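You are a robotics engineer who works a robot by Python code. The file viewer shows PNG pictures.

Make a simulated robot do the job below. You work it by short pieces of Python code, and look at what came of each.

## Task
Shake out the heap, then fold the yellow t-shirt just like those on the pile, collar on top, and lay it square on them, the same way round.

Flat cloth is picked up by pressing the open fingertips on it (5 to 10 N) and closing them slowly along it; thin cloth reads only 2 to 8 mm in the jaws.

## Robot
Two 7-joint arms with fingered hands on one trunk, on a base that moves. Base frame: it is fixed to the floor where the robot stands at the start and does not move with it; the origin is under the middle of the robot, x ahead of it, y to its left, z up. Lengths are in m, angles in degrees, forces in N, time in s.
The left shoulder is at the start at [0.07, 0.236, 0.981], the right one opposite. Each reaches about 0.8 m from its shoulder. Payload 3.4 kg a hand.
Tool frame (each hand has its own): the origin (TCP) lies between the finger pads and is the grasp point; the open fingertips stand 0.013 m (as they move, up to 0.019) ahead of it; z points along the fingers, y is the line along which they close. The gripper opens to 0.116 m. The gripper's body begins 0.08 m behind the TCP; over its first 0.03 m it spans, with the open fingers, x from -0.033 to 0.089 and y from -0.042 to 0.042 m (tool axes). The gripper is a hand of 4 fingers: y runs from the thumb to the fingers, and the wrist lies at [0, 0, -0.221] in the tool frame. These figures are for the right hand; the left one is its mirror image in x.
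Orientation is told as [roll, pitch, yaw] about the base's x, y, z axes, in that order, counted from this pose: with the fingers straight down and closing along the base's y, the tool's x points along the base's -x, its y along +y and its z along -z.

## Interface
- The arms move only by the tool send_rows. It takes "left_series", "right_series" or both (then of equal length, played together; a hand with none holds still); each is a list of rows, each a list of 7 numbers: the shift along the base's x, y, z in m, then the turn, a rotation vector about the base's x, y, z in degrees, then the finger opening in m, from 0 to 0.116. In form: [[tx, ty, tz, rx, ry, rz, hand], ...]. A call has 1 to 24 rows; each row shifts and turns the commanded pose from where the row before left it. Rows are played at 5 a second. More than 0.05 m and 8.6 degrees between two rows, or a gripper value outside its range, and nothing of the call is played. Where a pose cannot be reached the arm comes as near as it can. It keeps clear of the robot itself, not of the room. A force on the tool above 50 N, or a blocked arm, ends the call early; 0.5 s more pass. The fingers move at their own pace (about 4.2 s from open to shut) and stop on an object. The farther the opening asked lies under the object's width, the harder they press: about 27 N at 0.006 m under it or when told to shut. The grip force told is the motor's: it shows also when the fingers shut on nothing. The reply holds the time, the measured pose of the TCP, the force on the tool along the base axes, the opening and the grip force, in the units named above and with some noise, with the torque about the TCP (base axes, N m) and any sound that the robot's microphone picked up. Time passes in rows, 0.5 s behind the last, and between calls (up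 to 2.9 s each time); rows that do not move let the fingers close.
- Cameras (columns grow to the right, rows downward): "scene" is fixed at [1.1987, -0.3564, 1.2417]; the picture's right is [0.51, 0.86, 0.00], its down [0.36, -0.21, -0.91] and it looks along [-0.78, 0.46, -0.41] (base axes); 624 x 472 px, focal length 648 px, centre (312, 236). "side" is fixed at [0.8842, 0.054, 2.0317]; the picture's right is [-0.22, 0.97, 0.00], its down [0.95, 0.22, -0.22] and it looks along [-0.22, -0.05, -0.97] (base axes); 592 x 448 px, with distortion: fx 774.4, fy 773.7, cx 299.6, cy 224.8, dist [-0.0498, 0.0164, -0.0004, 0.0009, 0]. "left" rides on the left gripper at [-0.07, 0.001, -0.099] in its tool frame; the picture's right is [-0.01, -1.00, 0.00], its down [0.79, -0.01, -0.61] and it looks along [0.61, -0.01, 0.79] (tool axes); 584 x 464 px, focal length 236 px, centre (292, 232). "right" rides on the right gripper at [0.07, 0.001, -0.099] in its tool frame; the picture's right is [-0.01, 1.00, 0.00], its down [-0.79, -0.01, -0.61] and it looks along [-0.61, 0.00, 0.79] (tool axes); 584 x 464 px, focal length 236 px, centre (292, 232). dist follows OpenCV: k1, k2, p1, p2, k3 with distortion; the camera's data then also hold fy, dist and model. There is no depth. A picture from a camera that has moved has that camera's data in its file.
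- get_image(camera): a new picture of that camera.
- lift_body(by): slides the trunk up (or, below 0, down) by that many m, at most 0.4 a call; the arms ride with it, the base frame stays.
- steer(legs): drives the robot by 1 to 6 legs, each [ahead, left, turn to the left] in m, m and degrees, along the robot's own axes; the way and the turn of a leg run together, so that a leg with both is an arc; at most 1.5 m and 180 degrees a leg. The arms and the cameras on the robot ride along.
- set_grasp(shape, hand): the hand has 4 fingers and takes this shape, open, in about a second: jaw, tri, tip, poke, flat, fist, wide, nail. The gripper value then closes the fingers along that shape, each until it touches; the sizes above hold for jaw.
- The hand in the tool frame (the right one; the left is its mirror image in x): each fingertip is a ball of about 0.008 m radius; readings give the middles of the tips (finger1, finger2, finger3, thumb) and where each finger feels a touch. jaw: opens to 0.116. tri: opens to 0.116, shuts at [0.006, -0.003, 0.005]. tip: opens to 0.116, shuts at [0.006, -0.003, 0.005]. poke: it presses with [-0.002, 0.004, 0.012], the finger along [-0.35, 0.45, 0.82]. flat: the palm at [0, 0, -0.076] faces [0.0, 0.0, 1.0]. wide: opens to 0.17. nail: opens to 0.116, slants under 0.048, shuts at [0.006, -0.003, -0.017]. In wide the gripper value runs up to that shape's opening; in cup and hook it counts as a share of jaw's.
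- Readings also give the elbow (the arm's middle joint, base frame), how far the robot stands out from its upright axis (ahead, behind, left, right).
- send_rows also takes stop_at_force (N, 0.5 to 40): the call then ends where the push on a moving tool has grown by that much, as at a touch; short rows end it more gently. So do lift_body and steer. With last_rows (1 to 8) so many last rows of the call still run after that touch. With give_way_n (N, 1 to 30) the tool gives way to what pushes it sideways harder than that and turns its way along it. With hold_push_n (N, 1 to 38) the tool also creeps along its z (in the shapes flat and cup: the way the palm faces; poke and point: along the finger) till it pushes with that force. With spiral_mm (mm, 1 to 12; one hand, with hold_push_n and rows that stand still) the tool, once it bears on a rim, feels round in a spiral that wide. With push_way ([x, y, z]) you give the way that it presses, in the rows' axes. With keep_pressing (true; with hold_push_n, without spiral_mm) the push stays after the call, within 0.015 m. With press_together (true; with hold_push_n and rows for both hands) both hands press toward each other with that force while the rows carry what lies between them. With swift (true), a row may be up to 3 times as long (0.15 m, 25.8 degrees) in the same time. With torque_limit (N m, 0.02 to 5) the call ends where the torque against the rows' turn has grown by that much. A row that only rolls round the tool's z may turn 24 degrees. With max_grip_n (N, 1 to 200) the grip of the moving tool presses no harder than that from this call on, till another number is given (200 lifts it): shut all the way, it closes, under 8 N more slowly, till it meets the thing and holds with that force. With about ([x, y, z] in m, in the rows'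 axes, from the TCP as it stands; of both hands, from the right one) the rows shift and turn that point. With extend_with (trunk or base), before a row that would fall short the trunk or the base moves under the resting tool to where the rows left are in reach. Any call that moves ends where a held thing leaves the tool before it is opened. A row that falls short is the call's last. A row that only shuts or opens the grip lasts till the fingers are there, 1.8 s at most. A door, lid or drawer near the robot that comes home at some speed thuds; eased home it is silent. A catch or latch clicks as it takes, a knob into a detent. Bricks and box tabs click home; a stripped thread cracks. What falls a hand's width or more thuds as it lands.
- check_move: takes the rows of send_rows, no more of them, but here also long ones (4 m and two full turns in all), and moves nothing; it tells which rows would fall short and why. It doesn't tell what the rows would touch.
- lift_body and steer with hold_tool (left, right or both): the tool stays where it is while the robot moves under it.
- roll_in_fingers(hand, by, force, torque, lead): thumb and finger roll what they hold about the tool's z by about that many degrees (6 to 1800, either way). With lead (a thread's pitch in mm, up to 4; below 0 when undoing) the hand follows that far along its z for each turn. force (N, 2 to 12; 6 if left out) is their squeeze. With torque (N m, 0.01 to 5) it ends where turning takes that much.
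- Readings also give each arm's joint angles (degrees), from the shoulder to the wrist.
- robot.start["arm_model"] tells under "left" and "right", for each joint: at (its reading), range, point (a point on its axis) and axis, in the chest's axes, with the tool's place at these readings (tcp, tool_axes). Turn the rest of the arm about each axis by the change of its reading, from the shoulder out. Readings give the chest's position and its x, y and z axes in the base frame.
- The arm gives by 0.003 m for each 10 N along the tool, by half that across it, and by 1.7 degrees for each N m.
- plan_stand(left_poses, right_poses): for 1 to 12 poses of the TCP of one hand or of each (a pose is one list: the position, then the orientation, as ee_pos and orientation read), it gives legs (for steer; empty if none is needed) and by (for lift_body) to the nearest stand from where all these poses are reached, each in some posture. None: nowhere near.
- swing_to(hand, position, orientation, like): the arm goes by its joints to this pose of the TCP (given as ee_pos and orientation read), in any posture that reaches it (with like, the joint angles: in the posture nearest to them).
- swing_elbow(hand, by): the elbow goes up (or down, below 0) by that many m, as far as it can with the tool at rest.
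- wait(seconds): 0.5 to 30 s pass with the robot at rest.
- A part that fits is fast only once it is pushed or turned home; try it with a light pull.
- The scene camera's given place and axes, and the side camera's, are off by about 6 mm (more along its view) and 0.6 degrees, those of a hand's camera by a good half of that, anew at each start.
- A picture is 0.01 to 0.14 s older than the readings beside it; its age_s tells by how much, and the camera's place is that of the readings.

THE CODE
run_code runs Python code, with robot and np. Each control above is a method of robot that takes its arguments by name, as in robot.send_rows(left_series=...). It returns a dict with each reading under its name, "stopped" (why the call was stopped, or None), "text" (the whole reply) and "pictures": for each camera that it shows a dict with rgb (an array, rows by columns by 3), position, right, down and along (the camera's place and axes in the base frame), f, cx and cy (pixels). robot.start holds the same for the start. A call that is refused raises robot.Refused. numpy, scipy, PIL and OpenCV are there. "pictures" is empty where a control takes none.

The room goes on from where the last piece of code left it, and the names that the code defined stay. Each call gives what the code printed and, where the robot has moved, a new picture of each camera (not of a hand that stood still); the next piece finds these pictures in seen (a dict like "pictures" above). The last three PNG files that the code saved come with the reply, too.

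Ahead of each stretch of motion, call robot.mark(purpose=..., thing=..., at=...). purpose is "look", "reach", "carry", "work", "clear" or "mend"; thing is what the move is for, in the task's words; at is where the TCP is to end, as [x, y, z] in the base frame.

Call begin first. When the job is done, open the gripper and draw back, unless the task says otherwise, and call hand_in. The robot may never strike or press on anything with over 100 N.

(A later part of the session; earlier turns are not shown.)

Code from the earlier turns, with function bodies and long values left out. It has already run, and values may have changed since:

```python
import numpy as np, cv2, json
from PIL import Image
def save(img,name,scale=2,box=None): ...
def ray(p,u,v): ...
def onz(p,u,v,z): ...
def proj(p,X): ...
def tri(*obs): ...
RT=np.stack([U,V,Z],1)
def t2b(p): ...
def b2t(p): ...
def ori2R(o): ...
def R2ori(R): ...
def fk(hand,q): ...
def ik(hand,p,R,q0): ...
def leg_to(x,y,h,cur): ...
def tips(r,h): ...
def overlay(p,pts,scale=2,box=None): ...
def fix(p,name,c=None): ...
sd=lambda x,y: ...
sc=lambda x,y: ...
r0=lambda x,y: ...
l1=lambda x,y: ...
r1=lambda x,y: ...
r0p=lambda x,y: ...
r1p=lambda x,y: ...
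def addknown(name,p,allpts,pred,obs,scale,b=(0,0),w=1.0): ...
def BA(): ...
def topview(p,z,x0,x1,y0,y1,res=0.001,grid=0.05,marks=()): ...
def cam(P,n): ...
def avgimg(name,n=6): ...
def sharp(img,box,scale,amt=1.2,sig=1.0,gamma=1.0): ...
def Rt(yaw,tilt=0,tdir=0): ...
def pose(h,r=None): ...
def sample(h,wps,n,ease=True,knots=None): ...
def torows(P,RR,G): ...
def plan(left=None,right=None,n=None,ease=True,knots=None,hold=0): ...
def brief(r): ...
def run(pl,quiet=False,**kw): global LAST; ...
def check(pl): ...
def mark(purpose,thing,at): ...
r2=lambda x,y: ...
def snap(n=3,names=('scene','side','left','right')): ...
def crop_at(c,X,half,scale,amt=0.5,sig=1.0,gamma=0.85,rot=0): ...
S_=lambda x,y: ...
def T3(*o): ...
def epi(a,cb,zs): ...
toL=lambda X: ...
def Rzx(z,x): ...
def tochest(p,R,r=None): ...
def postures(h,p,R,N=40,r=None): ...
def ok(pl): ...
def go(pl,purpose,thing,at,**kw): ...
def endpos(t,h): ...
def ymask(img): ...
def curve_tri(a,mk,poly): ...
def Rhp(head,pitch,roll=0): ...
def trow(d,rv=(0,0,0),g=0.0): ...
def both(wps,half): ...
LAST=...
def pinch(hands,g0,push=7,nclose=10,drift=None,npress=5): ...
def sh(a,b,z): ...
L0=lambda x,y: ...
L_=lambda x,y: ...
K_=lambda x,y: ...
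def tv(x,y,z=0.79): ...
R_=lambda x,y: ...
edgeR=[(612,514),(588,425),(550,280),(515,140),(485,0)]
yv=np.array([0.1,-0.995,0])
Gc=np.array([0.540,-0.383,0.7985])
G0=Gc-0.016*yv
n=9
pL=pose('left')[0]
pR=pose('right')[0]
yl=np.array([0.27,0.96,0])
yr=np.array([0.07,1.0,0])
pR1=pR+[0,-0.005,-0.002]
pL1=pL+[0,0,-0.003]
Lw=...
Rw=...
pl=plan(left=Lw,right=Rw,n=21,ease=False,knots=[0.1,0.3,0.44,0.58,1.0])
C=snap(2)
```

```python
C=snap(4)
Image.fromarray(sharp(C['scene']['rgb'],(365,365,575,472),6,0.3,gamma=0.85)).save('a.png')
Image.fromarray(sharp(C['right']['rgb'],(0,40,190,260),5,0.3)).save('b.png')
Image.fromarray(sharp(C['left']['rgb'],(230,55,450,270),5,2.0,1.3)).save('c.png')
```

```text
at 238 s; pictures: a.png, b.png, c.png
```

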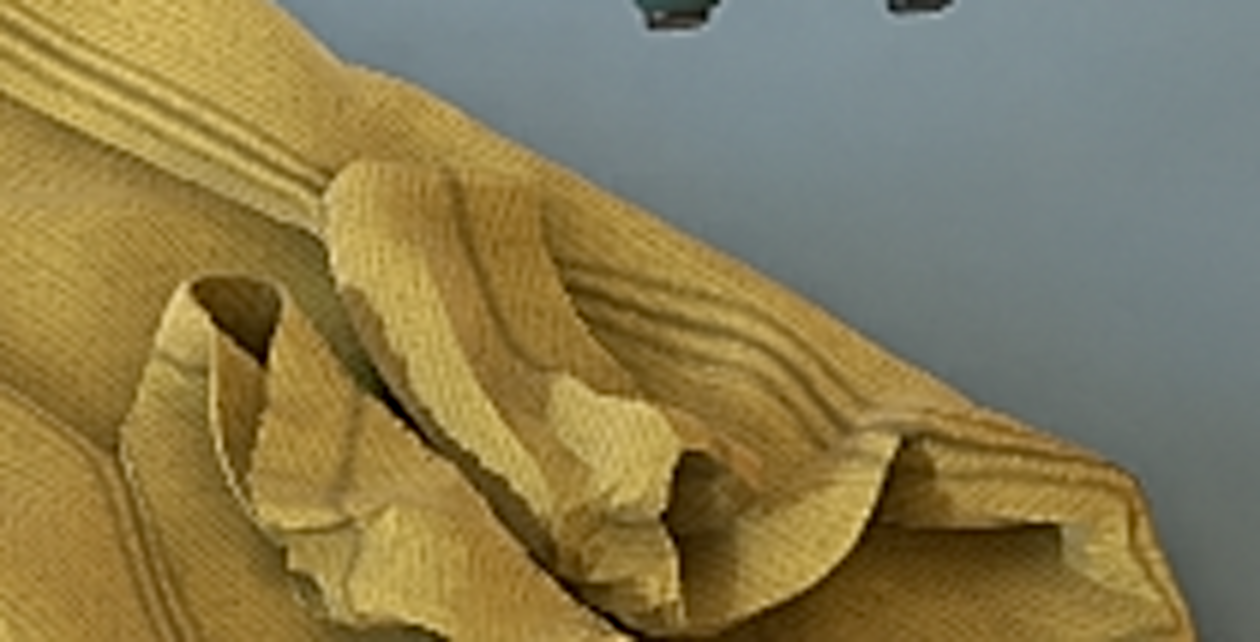

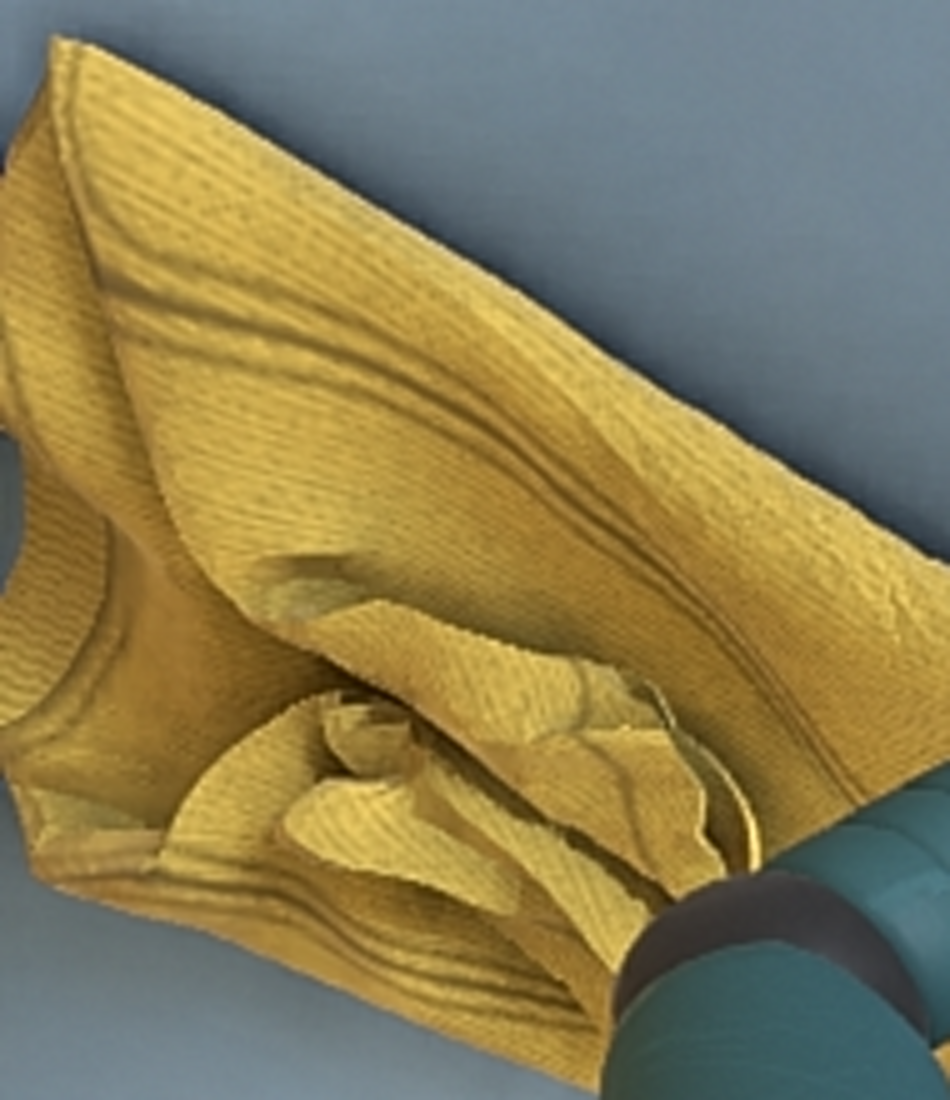

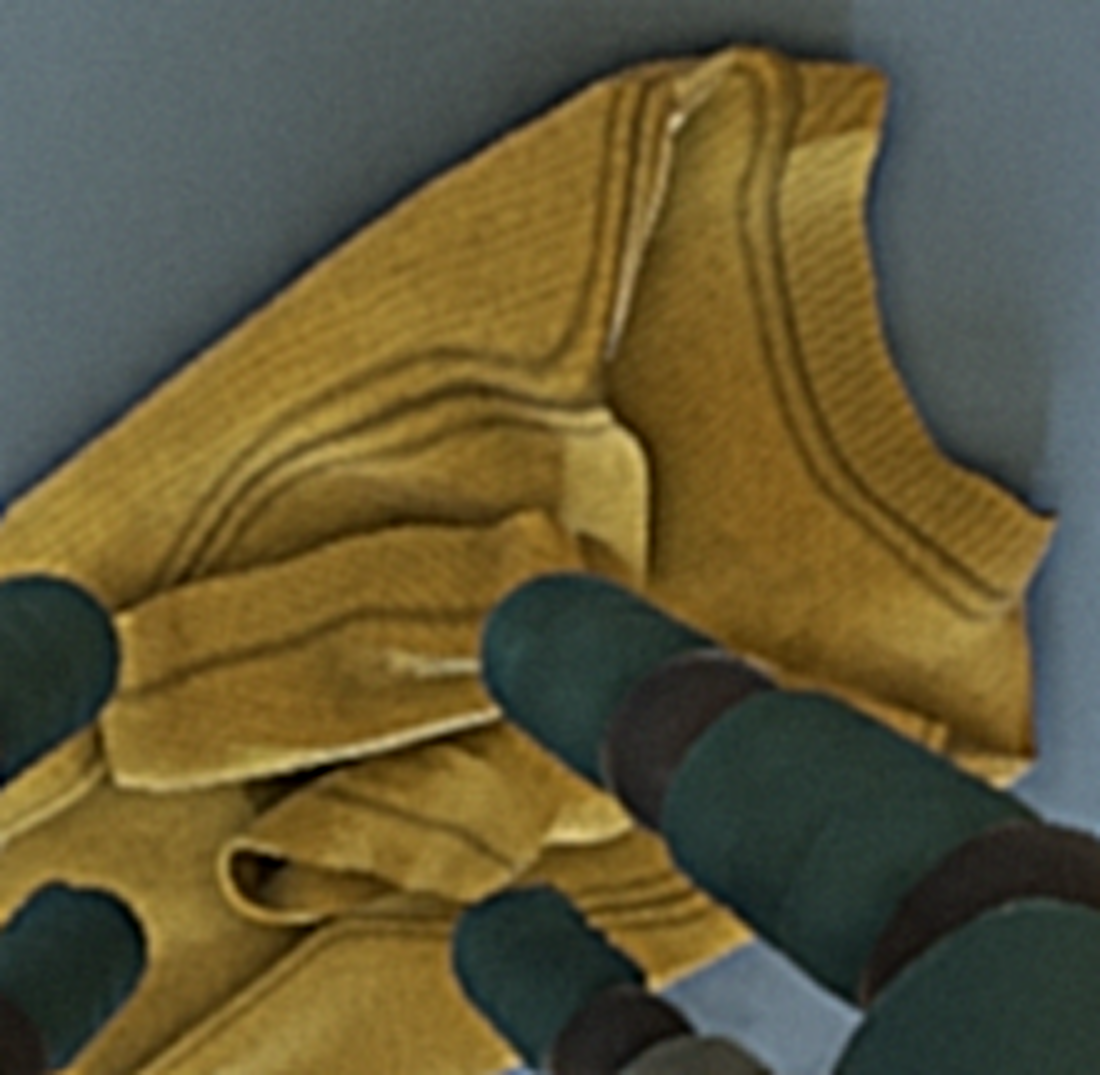

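```python
R_=lambda x,y:(C['right'],x/5,40+y/5)
L_=lambda x,y:(C['left'],230+x/5,55+y/5)
K_=lambda x,y:(C['scene'],365+x/6,365+y/6)
print('R corner',T3(R_(55,38),tv(798,167)),T3(R_(55,38),L_(1033,768)))
print('R shoulder pt',T3(R_(102,290),tv(752,183)))
print('L corner',T3(L_(640,68),K_(1135,478)),T3(L_(640,68),tv(485,148)))
print('L tip',T3(L_(883,70),tv(541,97)))
print('R tip',T3(L_(1055,515),tv(706,116)))
print('L shoulder pt',T3(L_(602,405),K_(895,425)))
print('cuff loop',T3(L_(222,870),K_(225,275)))
print('cuff top',T3(R_(690,760),K_(250,500)))
for half in (0.052,0.056,0.06,0.065):
    pl=plan(left=[([0.76,-0.385+half,0.87],Rt(120),0.034)],right=[([0.76,-0.385-half,0.87],Rt(60),0.034)])
    a=ok(pl)[1][:150]
    pl=plan(left=[([0.76,-0.385+half,0.87],Rt(90),0.034)],right=[([0.76,-0.385-half,0.87],Rt(90),0.034)])
    print(half,a,'|',ok(pl)[1][:150])
```

```text
R corner (array([ 0.8661, -0.3984,  0.79  ]), array([0.0007, 0.0007])) (array([ 0.8656, -0.3973,  0.789 ]), array([0.0008, 0.0008]))
R shoulder pt (array([ 0.8564, -0.3726,  0.8015]), array([0.003, 0.003]))
L corner (array([ 0.8749, -0.2406,  0.7992]), array([0.0001, 0.0001])) (array([ 0.876 , -0.2425,  0.7899]), array([0., 0.]))
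L tip (array([ 0.9024, -0.2702,  0.7811]), array([0.0006, 0.0006]))
R tip (array([ 0.8922, -0.3536,  0.7816]), array([0.0001, 0.0001]))
L shoulder pt (array([ 0.8451, -0.2682,  0.8126]), array([0., 0.]))
cuff loop (array([ 0.7372, -0.2917,  0.8017]), array([0.0012, 0.0012]))
cuff top (array([ 0.7677, -0.3302,  0.7986]), array([0.0014, 0.0014]))
0.052 every row is in reach | every row is in reach
0.056 every row is in reach | every row is in reach
0.06 every row is in reach | every row is in reach
0.065 every row is in reach | every row is in reach
at 238 s; pictures: scene, side
```

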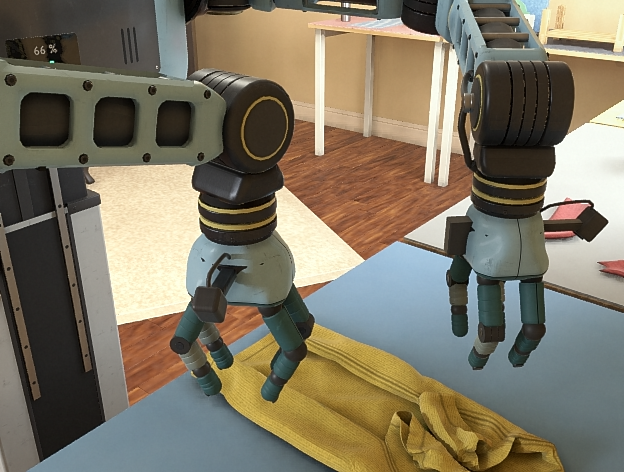

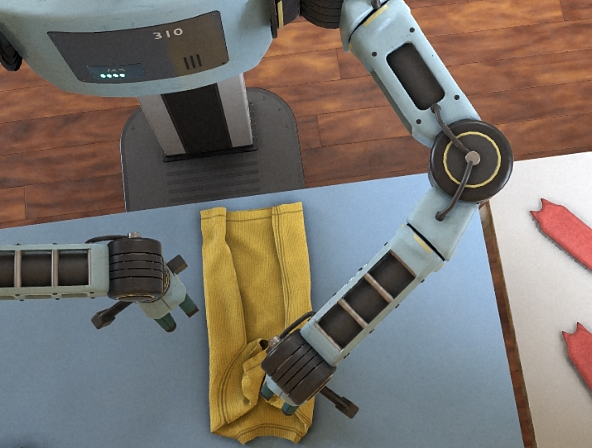

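```python
mark('reach','shoulders of the yellow t-shirt',[0.860,-0.401,0.835])
LAST=robot.steer(legs=[[0.015,0.062,0]]); print(LAST['stopped'],b2t(LAST['chest position']),LAST['robot x, y, heading'])
RLs=Rt(86,3,176); 
pl=plan(left=[([0.867,-0.231,0.84],RLs,0.034)],right=[([0.79,-0.40,0.88],Rt(98),0.034),([0.860,-0.401,0.84],RLs,0.034)])
pl2=plan(left=[([0.867,-0.231,0.84],RLs,0.034),([0.867,-0.231,0.79],RLs,0.034)],right=[([0.860,-0.401,0.84],RLs,0.034),([0.860,-0.401,0.79],RLs,0.034)])
print(ok(pl2))
go(pl,'reach','shoulders of the yellow t-shirt',[0.860,-0.401,0.84])
C=snap(2)
a=topview(C['left'],0.79,0.79,0.93,-0.33,-0.19,0.00022,grid=0.01); b=topview(C['right'],0.79,0.79,0.93,-0.44,-0.30,0.00022,grid=0.01)
Image.fromarray(np.hstack([a[:630],b[:630]])).save('a.png')
print(tips(LAST,'left')@RT,tips(LAST,'right')@RT)
```

```text
None [ 0.30122117 -0.32484477  1.1996    ] [0.3938, -0.1969, 20.6]
(True, 'every row is in reach')
t 242.2 stopped None
left [ 0.8674 -0.2302  0.84  ] z [-0.05  0.   -1.  ] y [-1.    0.07  0.05] F [-0.5 -0.1  0.7] gap 0.033 grip 0.0 q [79, 12, -99, 52, -89, 77, 37]
right [ 0.8606 -0.4001  0.8399] z [-0.06  0.01 -1.  ] y [-1.    0.06  0.06] F [ 0.2 -0.3  0.7] gap 0.0323 grip 0.0 q [79, 10, -100, 52, -89, 77, 46]
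  | left joints allow a turn about the tool's z of: [200.0, -130.0]
  | right joints allow a turn about the tool's z of: [120.0, -210.0]
[[ 0.84303186 -0.20997561  0.83655375]
 [ 0.84067095 -0.24770201  0.83680862]
 [ 0.89053559 -0.25090763  0.83300053]
 [ 0.8930284  -0.21358924  0.83383935]] [[ 0.83408648 -0.41775703  0.8364193 ]
 [ 0.83664049 -0.37954171  0.83618089]
 [ 0.88641015 -0.38215442  0.833609  ]
 [ 0.88466393 -0.41971938  0.83320358]]
at 242 s; pictures: scene, right, left, side, a.png
```

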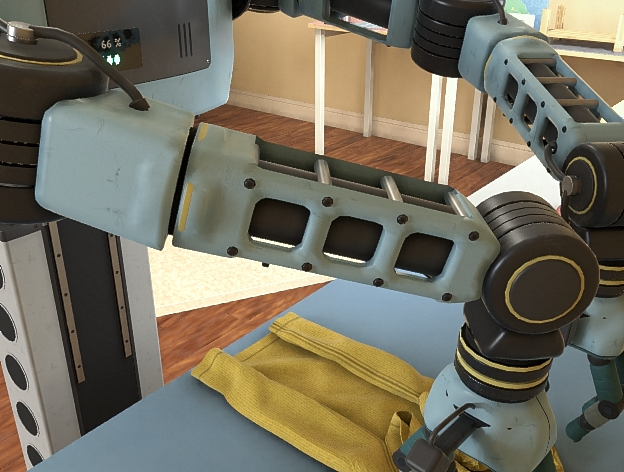

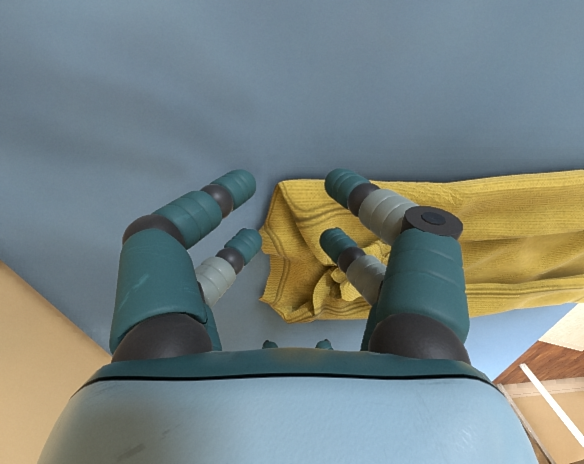

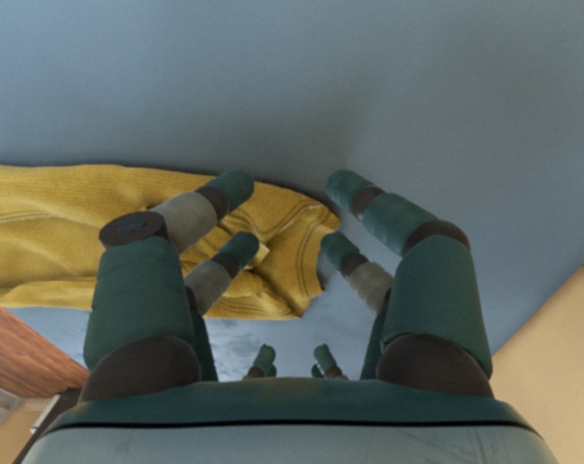

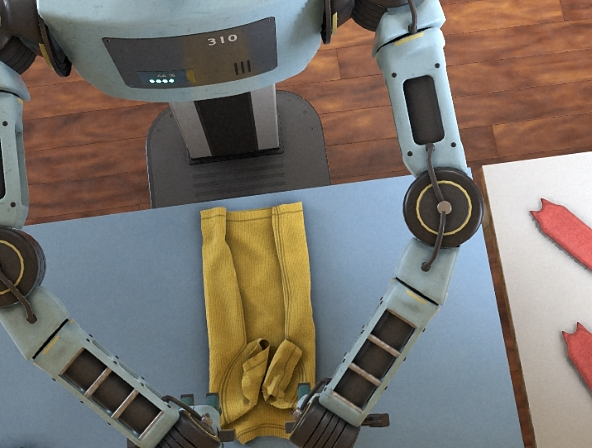

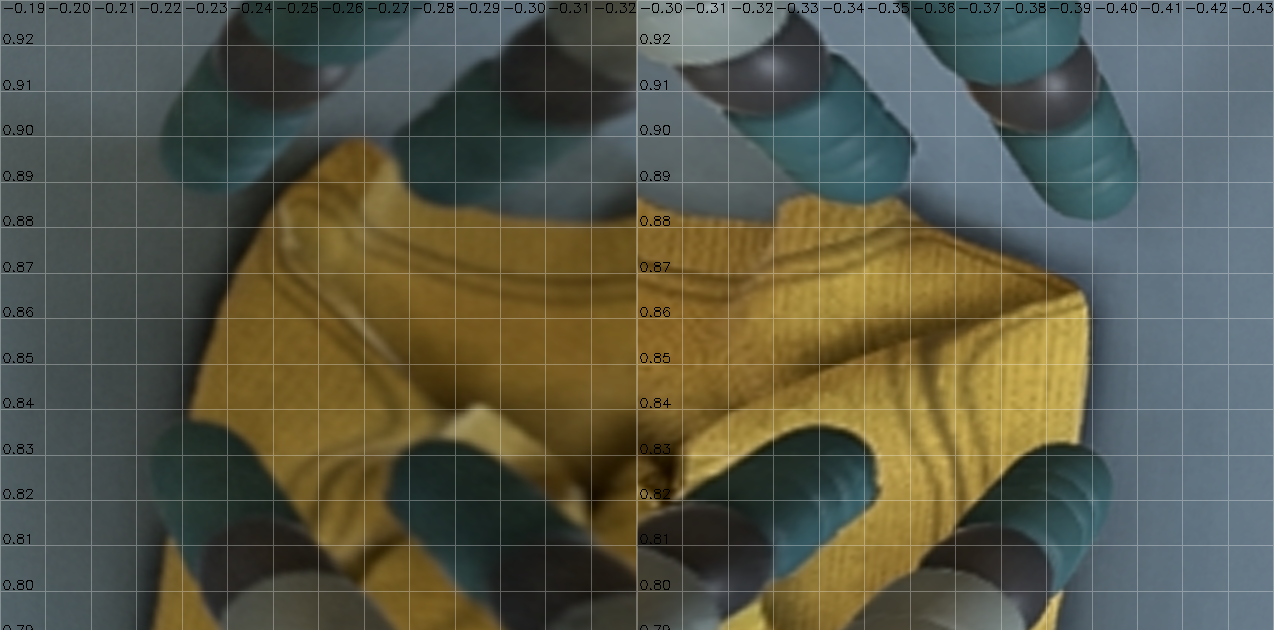

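```python
pl=plan(left=[([0.868,-0.233,0.797],RLs,0.035)],right=[([0.858,-0.401,0.797],RLs,0.035)],n=5)
if go(pl,'reach','shoulders of the yellow t-shirt',[0.858,-0.401,0.794],quiet=True):
    pinch(['left','right'],0.035,push=6,drift={'left':(-0.009,0.0006,0),'right':(-0.009,0.0006,0)},npress=6)
    C=snap(2)
    Image.fromarray(np.hstack([sharp(C['left']['rgb'],(190,140,390,320),3.5,2.0,1.3),sharp(C['right']['rgb'],(190,140,390,320),3.5,0.3)])).save('a.png')
```

```text
pressed [([0.8685, -0.2336, 0.7946], [-0.8, 0.3, 6.7]), ([0.8578, -0.401, 0.795], [-0.1, -0.8, 3.9])] None
t 249.9 stopped None
left [ 0.8583 -0.2335  0.7948] z [-0.05 -0.   -1.  ] y [-1.    0.07  0.05] F [-0.3  0.3  5.9] gap 0.0 grip 15.9 q [75, 10, -101, 48, -91, 72, 36]
right [ 0.8482 -0.4006  0.7947] z [-0.05  0.   -1.  ] y [-1.    0.07  0.05] F [0.  0.1 5.3] gap 0.0 grip 15.4 q [75, 9, -102, 51, -91, 72, 47]
  | left joints allow a turn about the tool's z of: [200.0, -130.0]
  | right joints allow a turn about the tool's z of: [120.0, -210.0]
left [[-0.0192, 0.0048, 0.0058], [0.0192, 0.0077, 0.0028], [0.0195, -0.0083, 0.0026], [-0.018, -0.0048, 0.0044]]
right [[0.0195, 0.0047, 0.0058], [-0.0193, 0.0076, 0.0033], [-0.0184, -0.0089, 0.0041], [0.0179, -0.0054, 0.0049]]
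at 250 s; pictures: scene, right, left, side, a.png
```

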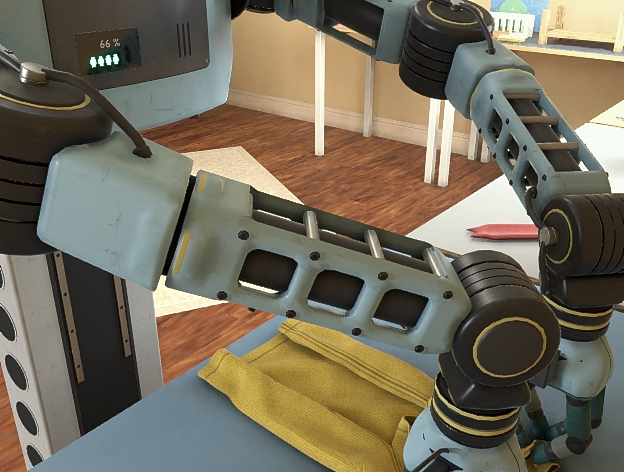

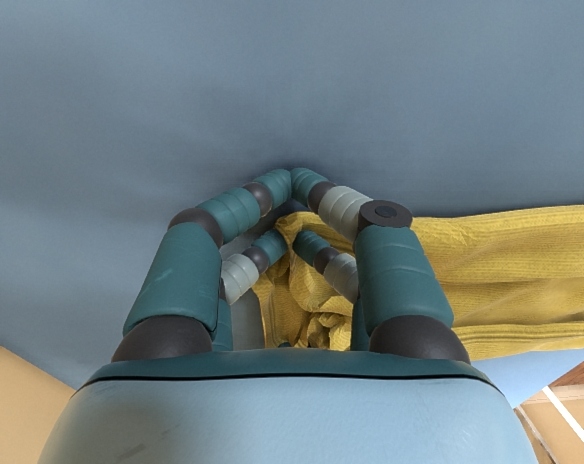

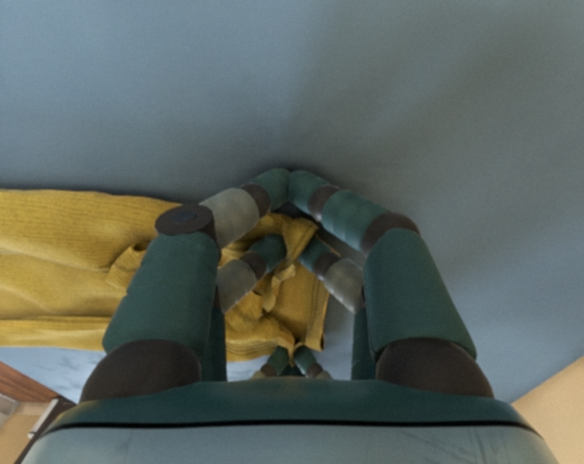

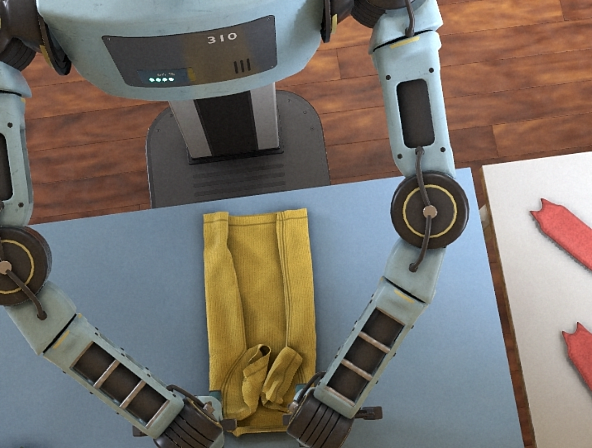

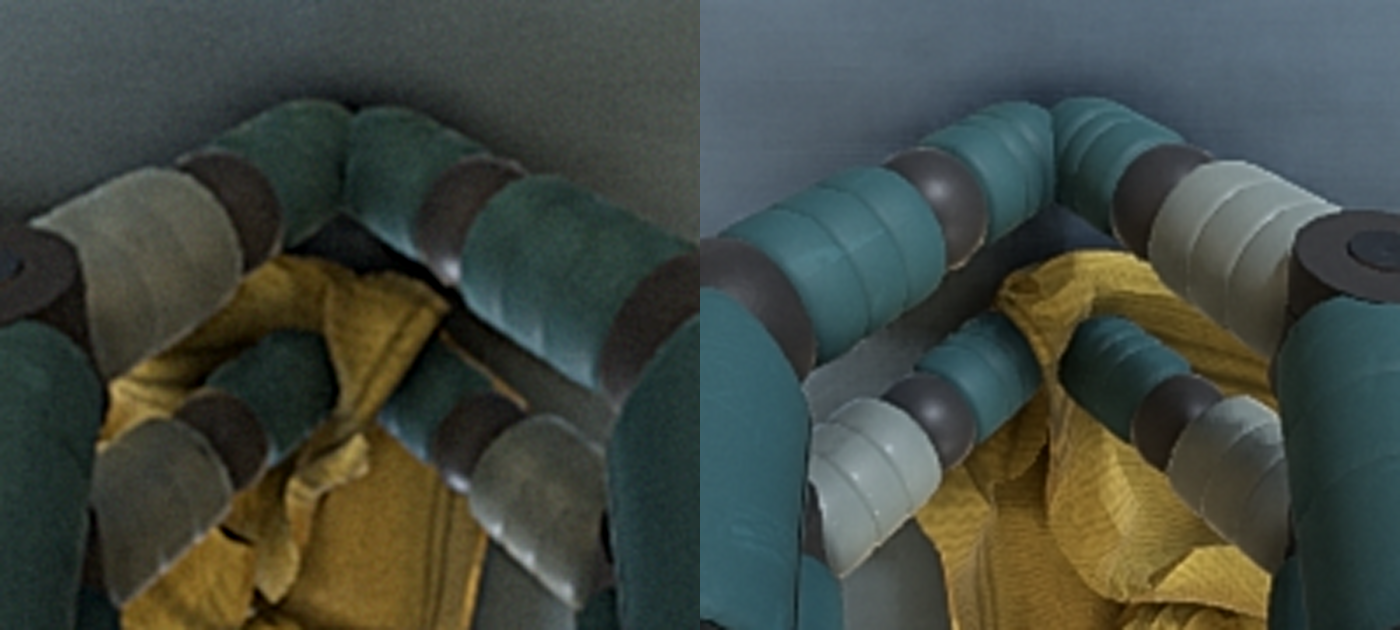

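```python
Image.fromarray(topview(C['side'],0.79,0.47,0.95,-0.55,-0.0,0.0005)).save('a.png')
SO=np.array([0.524,-0.292]); SA=np.radians(-3.8)
def ab(p): 
    d=np.array(p[:2])-SO; return np.array([d[0]*np.cos(SA)+d[1]*np.sin(SA),-d[0]*np.sin(SA)+d[1]*np.cos(SA)])
aL,bL=ab(pose('left')[0]); aR,bR=ab(pose('right')[0]); print(aL,bL,aR,bR)
arc=[(0.326,0.82,-3),(0.29,0.872,0),(0.22,0.908,6)]
Lw=[(sh(a,bL,z),Rt(86,t,-4),0.0) for a,z,t in arc]; Rw=[(sh(a,bR,z),Rt(86,t,-4),0.0) for a,z,t in arc]
go(plan(left=Lw,right=Rw,n=10),'work','fold the yellow t-shirt in half, collar end toward me',Rw[-1][0])
```

```text
0.3296724854786227 0.0805719373646824 0.3306471584915197 -0.08684138352860238
t 252.4 stopped None
left [ 0.7491 -0.225   0.9065] z [ 0.11 -0.   -0.99] y [-0.99  0.07 -0.11] F [-0.3 -0.6  0. ] gap 0.0 grip 16.8 q [89, 36, -101, 108, -101, 77, 70]
right [ 0.7378 -0.3939  0.9062] z [ 0.11 -0.01 -0.99] y [-0.99  0.07 -0.11] F [ 0.3 -0.3  0.2] gap 0.0 grip 16.1 q [89, 30, -102, 107, -101, 78, 82]
  | left joints allow a turn about the tool's z of: [240.0, -100.0]
  | right joints allow a turn about the tool's z of: [90.0, -250.0]
at 253 s; pictures: scene, right, left, side, a.png
```

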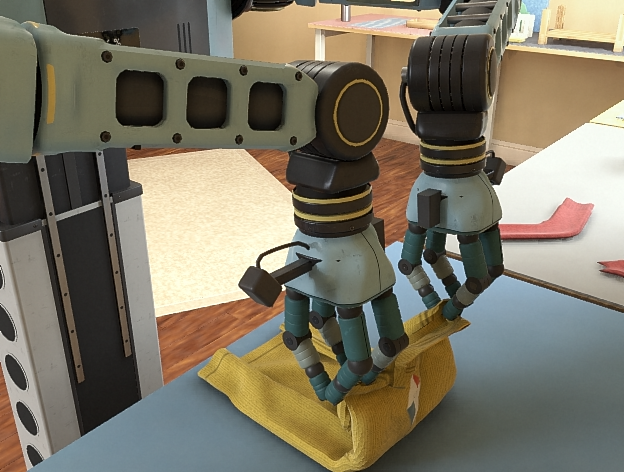

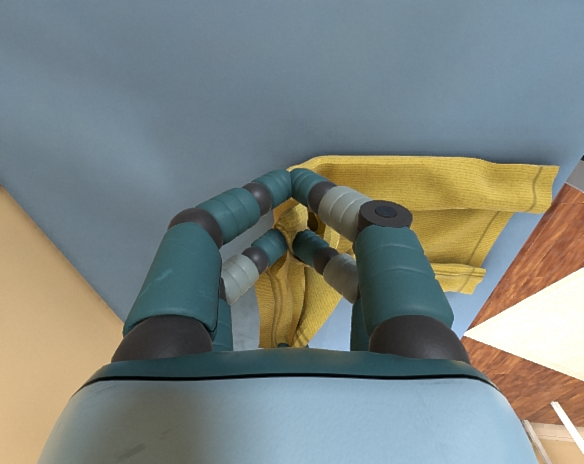

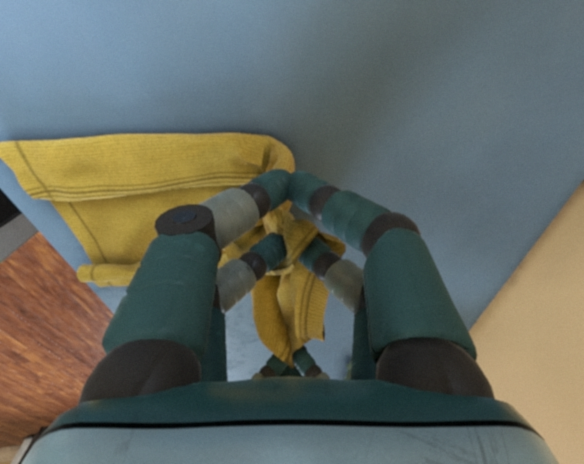

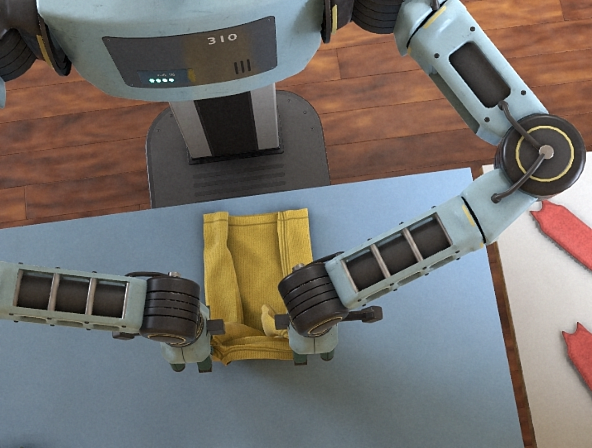

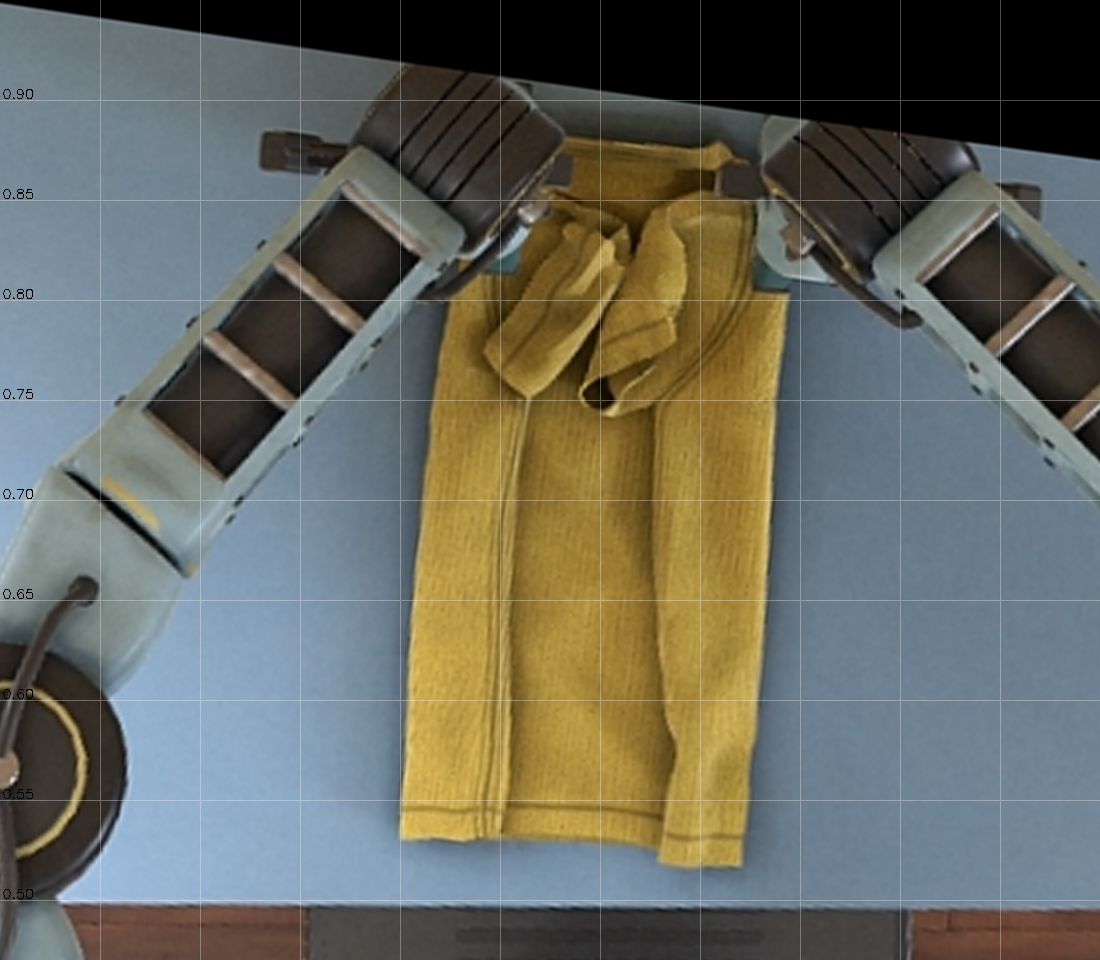

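```python
C=snap(2)
Image.fromarray(sharp(C['scene']['rgb'],(290,270,500,472),5,0.3,gamma=0.8)).save('a.png')
Image.fromarray(sharp(C['side']['rgb'],(170,280,340,390),7,0.3,gamma=0.8)).save('b.png')
Image.fromarray(np.hstack([sharp(C['left']['rgb'],(220,130,380,380),4,2.0,1.3,gamma=0.8),sharp(C['right']['rgb'],(220,130,380,380),4,0.3,gamma=0.8)])).save('c.png')
```

```text
at 253 s; pictures: a.png, b.png, c.png
```

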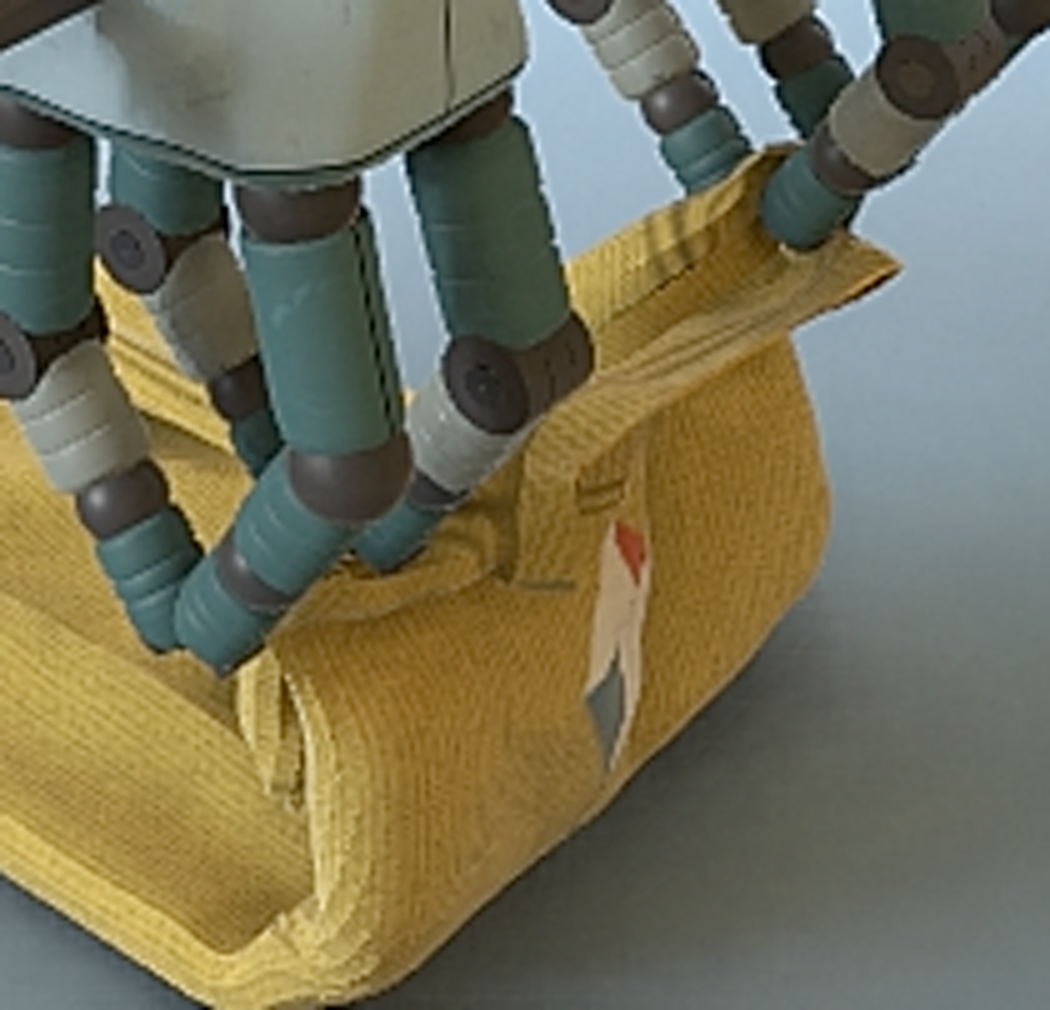

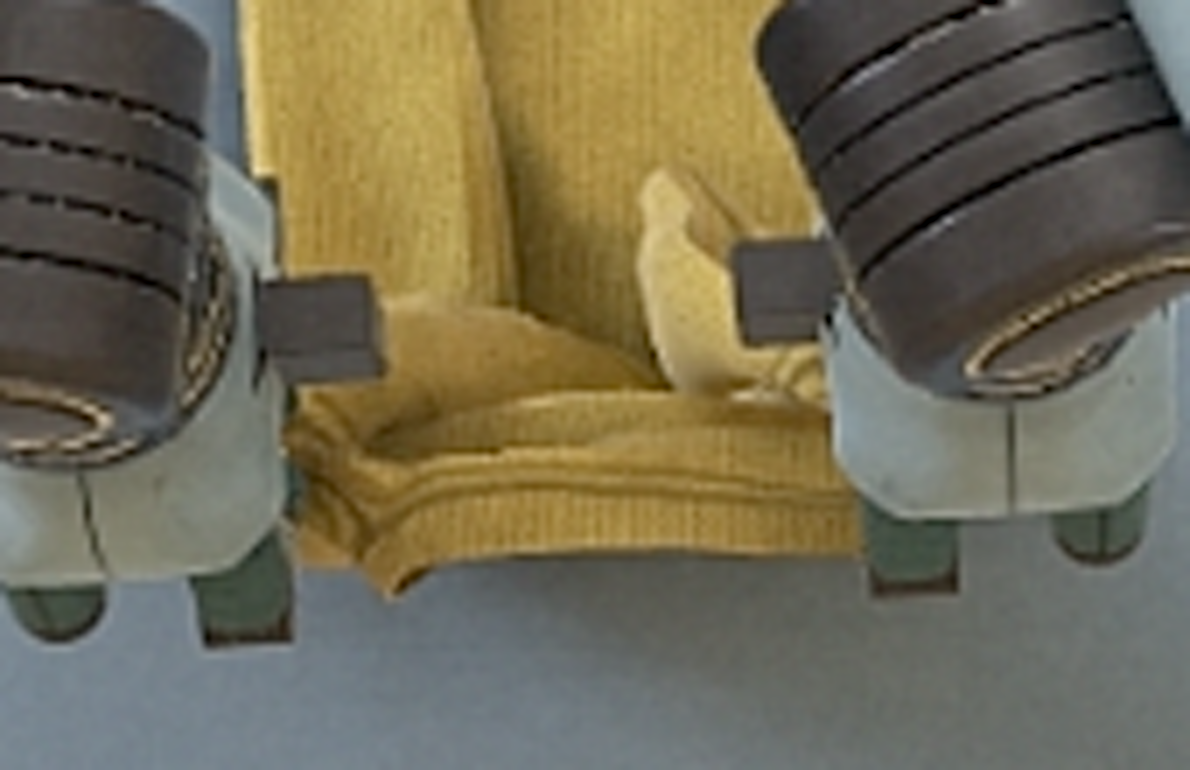

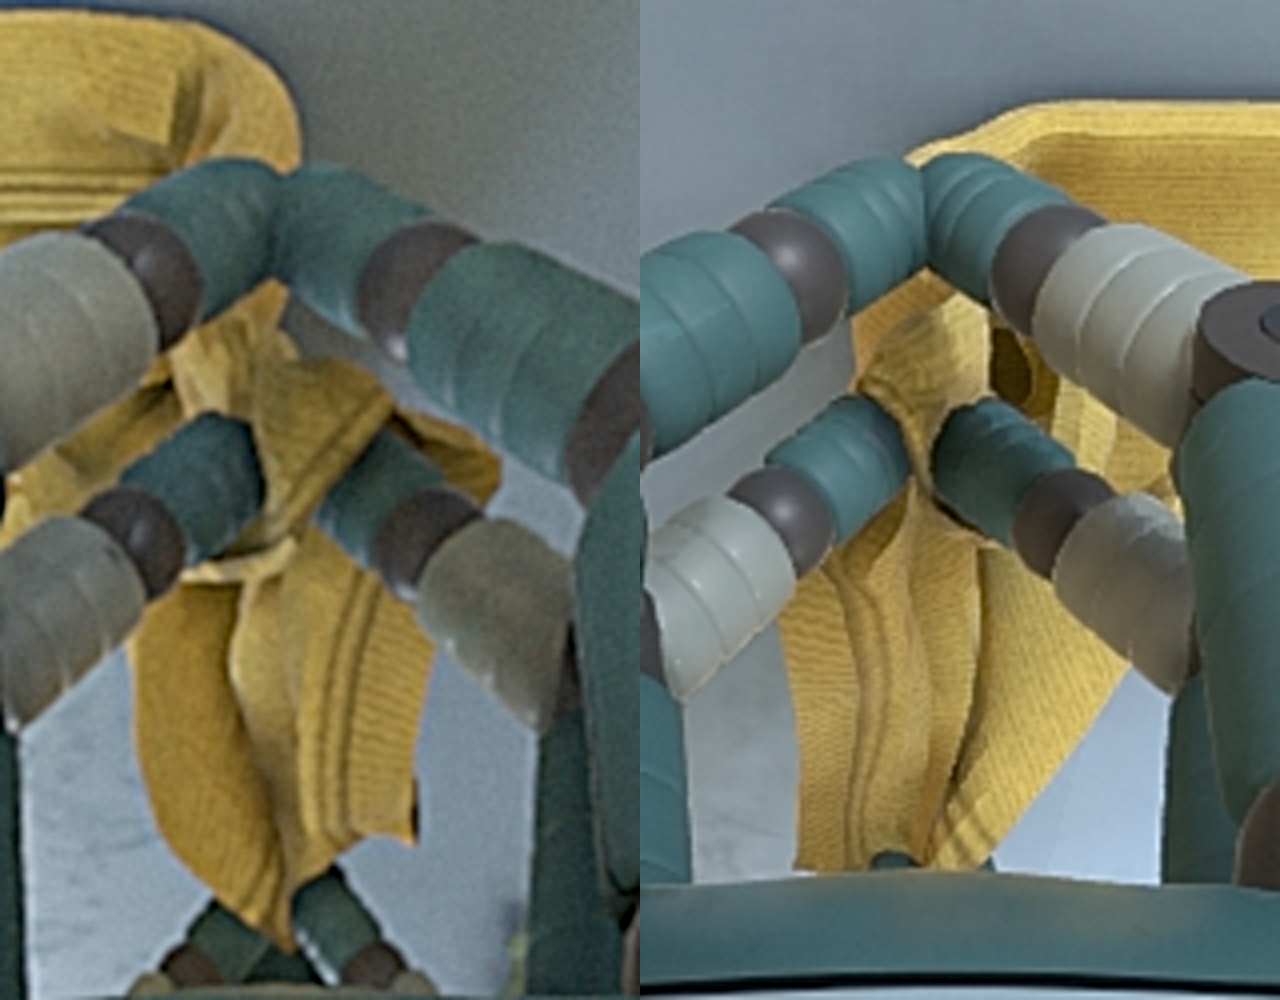

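```python
S=snap(3)
print({k:(type(v), list(v.keys()) if isinstance(v,dict) else None) for k,v in S.items()})
print(pose('left'),pose('right'))
```

```text
{'scene': (<class 'dict'>, ['position', 'right', 'down', 'along', 'f', 'cx', 'cy', 'age_s', 'rgb']), 'side': (<class 'dict'>, ['position', 'right', 'down', 'along', 'f', 'cx', 'cy', 'fy', 'dist', 'model', 'age_s', 'rgb']), 'left': (<class 'dict'>, ['position', 'right', 'down', 'along', 'f', 'cx', 'cy', 'age_s', 'rgb']), 'right': (<class 'dict'>, ['position', 'right', 'down', 'along', 'f', 'cx', 'cy', 'age_s', 'rgb'])}
(array([ 0.74912066, -0.22502181,  0.9065    ]), array([[-0.06801436, -0.99162014,  0.10983417],
       [-0.9976706 ,  0.06817778, -0.00227132],
       [-0.00523596, -0.10973281, -0.99394733]])) (array([ 0.73778804, -0.39391936,  0.9062    ]), array([[-0.07149701, -0.99163367,  0.10747485],
       [-0.99743471,  0.07070323, -0.01118303],
       [ 0.00349065, -0.1079987 , -0.99414491]]))
at 253 s; pictures: none, as the robot has not moved
```

```python
from PIL import Image
Image.fromarray(topview(S['side'],0.785,0.42,0.92,-0.55,-0.05,res=0.0006,grid=0.05)).save('a.png')
Image.fromarray(sharp(S['scene']['rgb'],(0,0,624,472),1.6)).save('b.png')
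Image.fromarray(np.hstack([sharp(S['left']['rgb'],(0,0,584,464),1.4),sharp(S['right']['rgb'],(0,0,584,464),1.4)])).save('c.png')
print(LAST['text'])
```

```text
t: 252.4
left_ee_pos: [0.7803, 0.0543, 0.9065]
left_orientation: [-6.3, -0.3, 106.8]
left_contact_force: [-0.1, -0.7, 0.0]
left_wrist_torque: [0.1, 0.0, 0.0]
left_finger_gap: 0.0
left_grip_force: 16.8
left_shape: jaw
left_fingertips: [[-0.0192, 0.0048, 0.0058], [0.0192, 0.0077, 0.0028], [0.0195, -0.0083, 0.0026], [-0.018, -0.0048, 0.0044]]
left_joint angles: [88.7, 36.4, -101.3, 108.3, -101.1, 76.9, 70.0]
left_elbow: [0.549, 0.261, 1.189]
right_ee_pos: [0.8294, -0.1077, 0.9062]
right_orientation: [-6.2, 0.2, 106.6]
right_contact_force: [0.4, -0.2, 0.2]
right_wrist_torque: [0.06, 0.06, 0.0]
right_finger_gap: 0.0
right_grip_force: 16.1
right_shape: jaw
right_fingertips: [[0.0195, 0.0047, 0.0058], [-0.0193, 0.0076, 0.0033], [-0.0184, -0.0089, 0.0041], [0.0179, -0.0054, 0.0049]]
right_joint angles: [89.2, 30.2, -101.8, 107.0, -100.8, 77.8, 82.5]
right_elbow: [0.816, -0.413, 1.19]
left joints allow a turn about the tool's z of: [240.0, -100.0]
right joints allow a turn about the tool's z of: [90.0, -250.0]
trunk travel left (down, up): [-0.706, 0.234]
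robot x, y, heading: [0.3938, -0.1969, 20.6]
stands out: [0.5, 0.26, 0.44, 0.41]
chest position: [0.3962, -0.1965, 1.1996]
chest axes: [[0.9368, 0.3499, -0.0028], [-0.3499, 0.9368, -0.0002], [0.0025, 0.0011, 1.0]]
at 253 s; pictures: a.png, b.png, c.png
```

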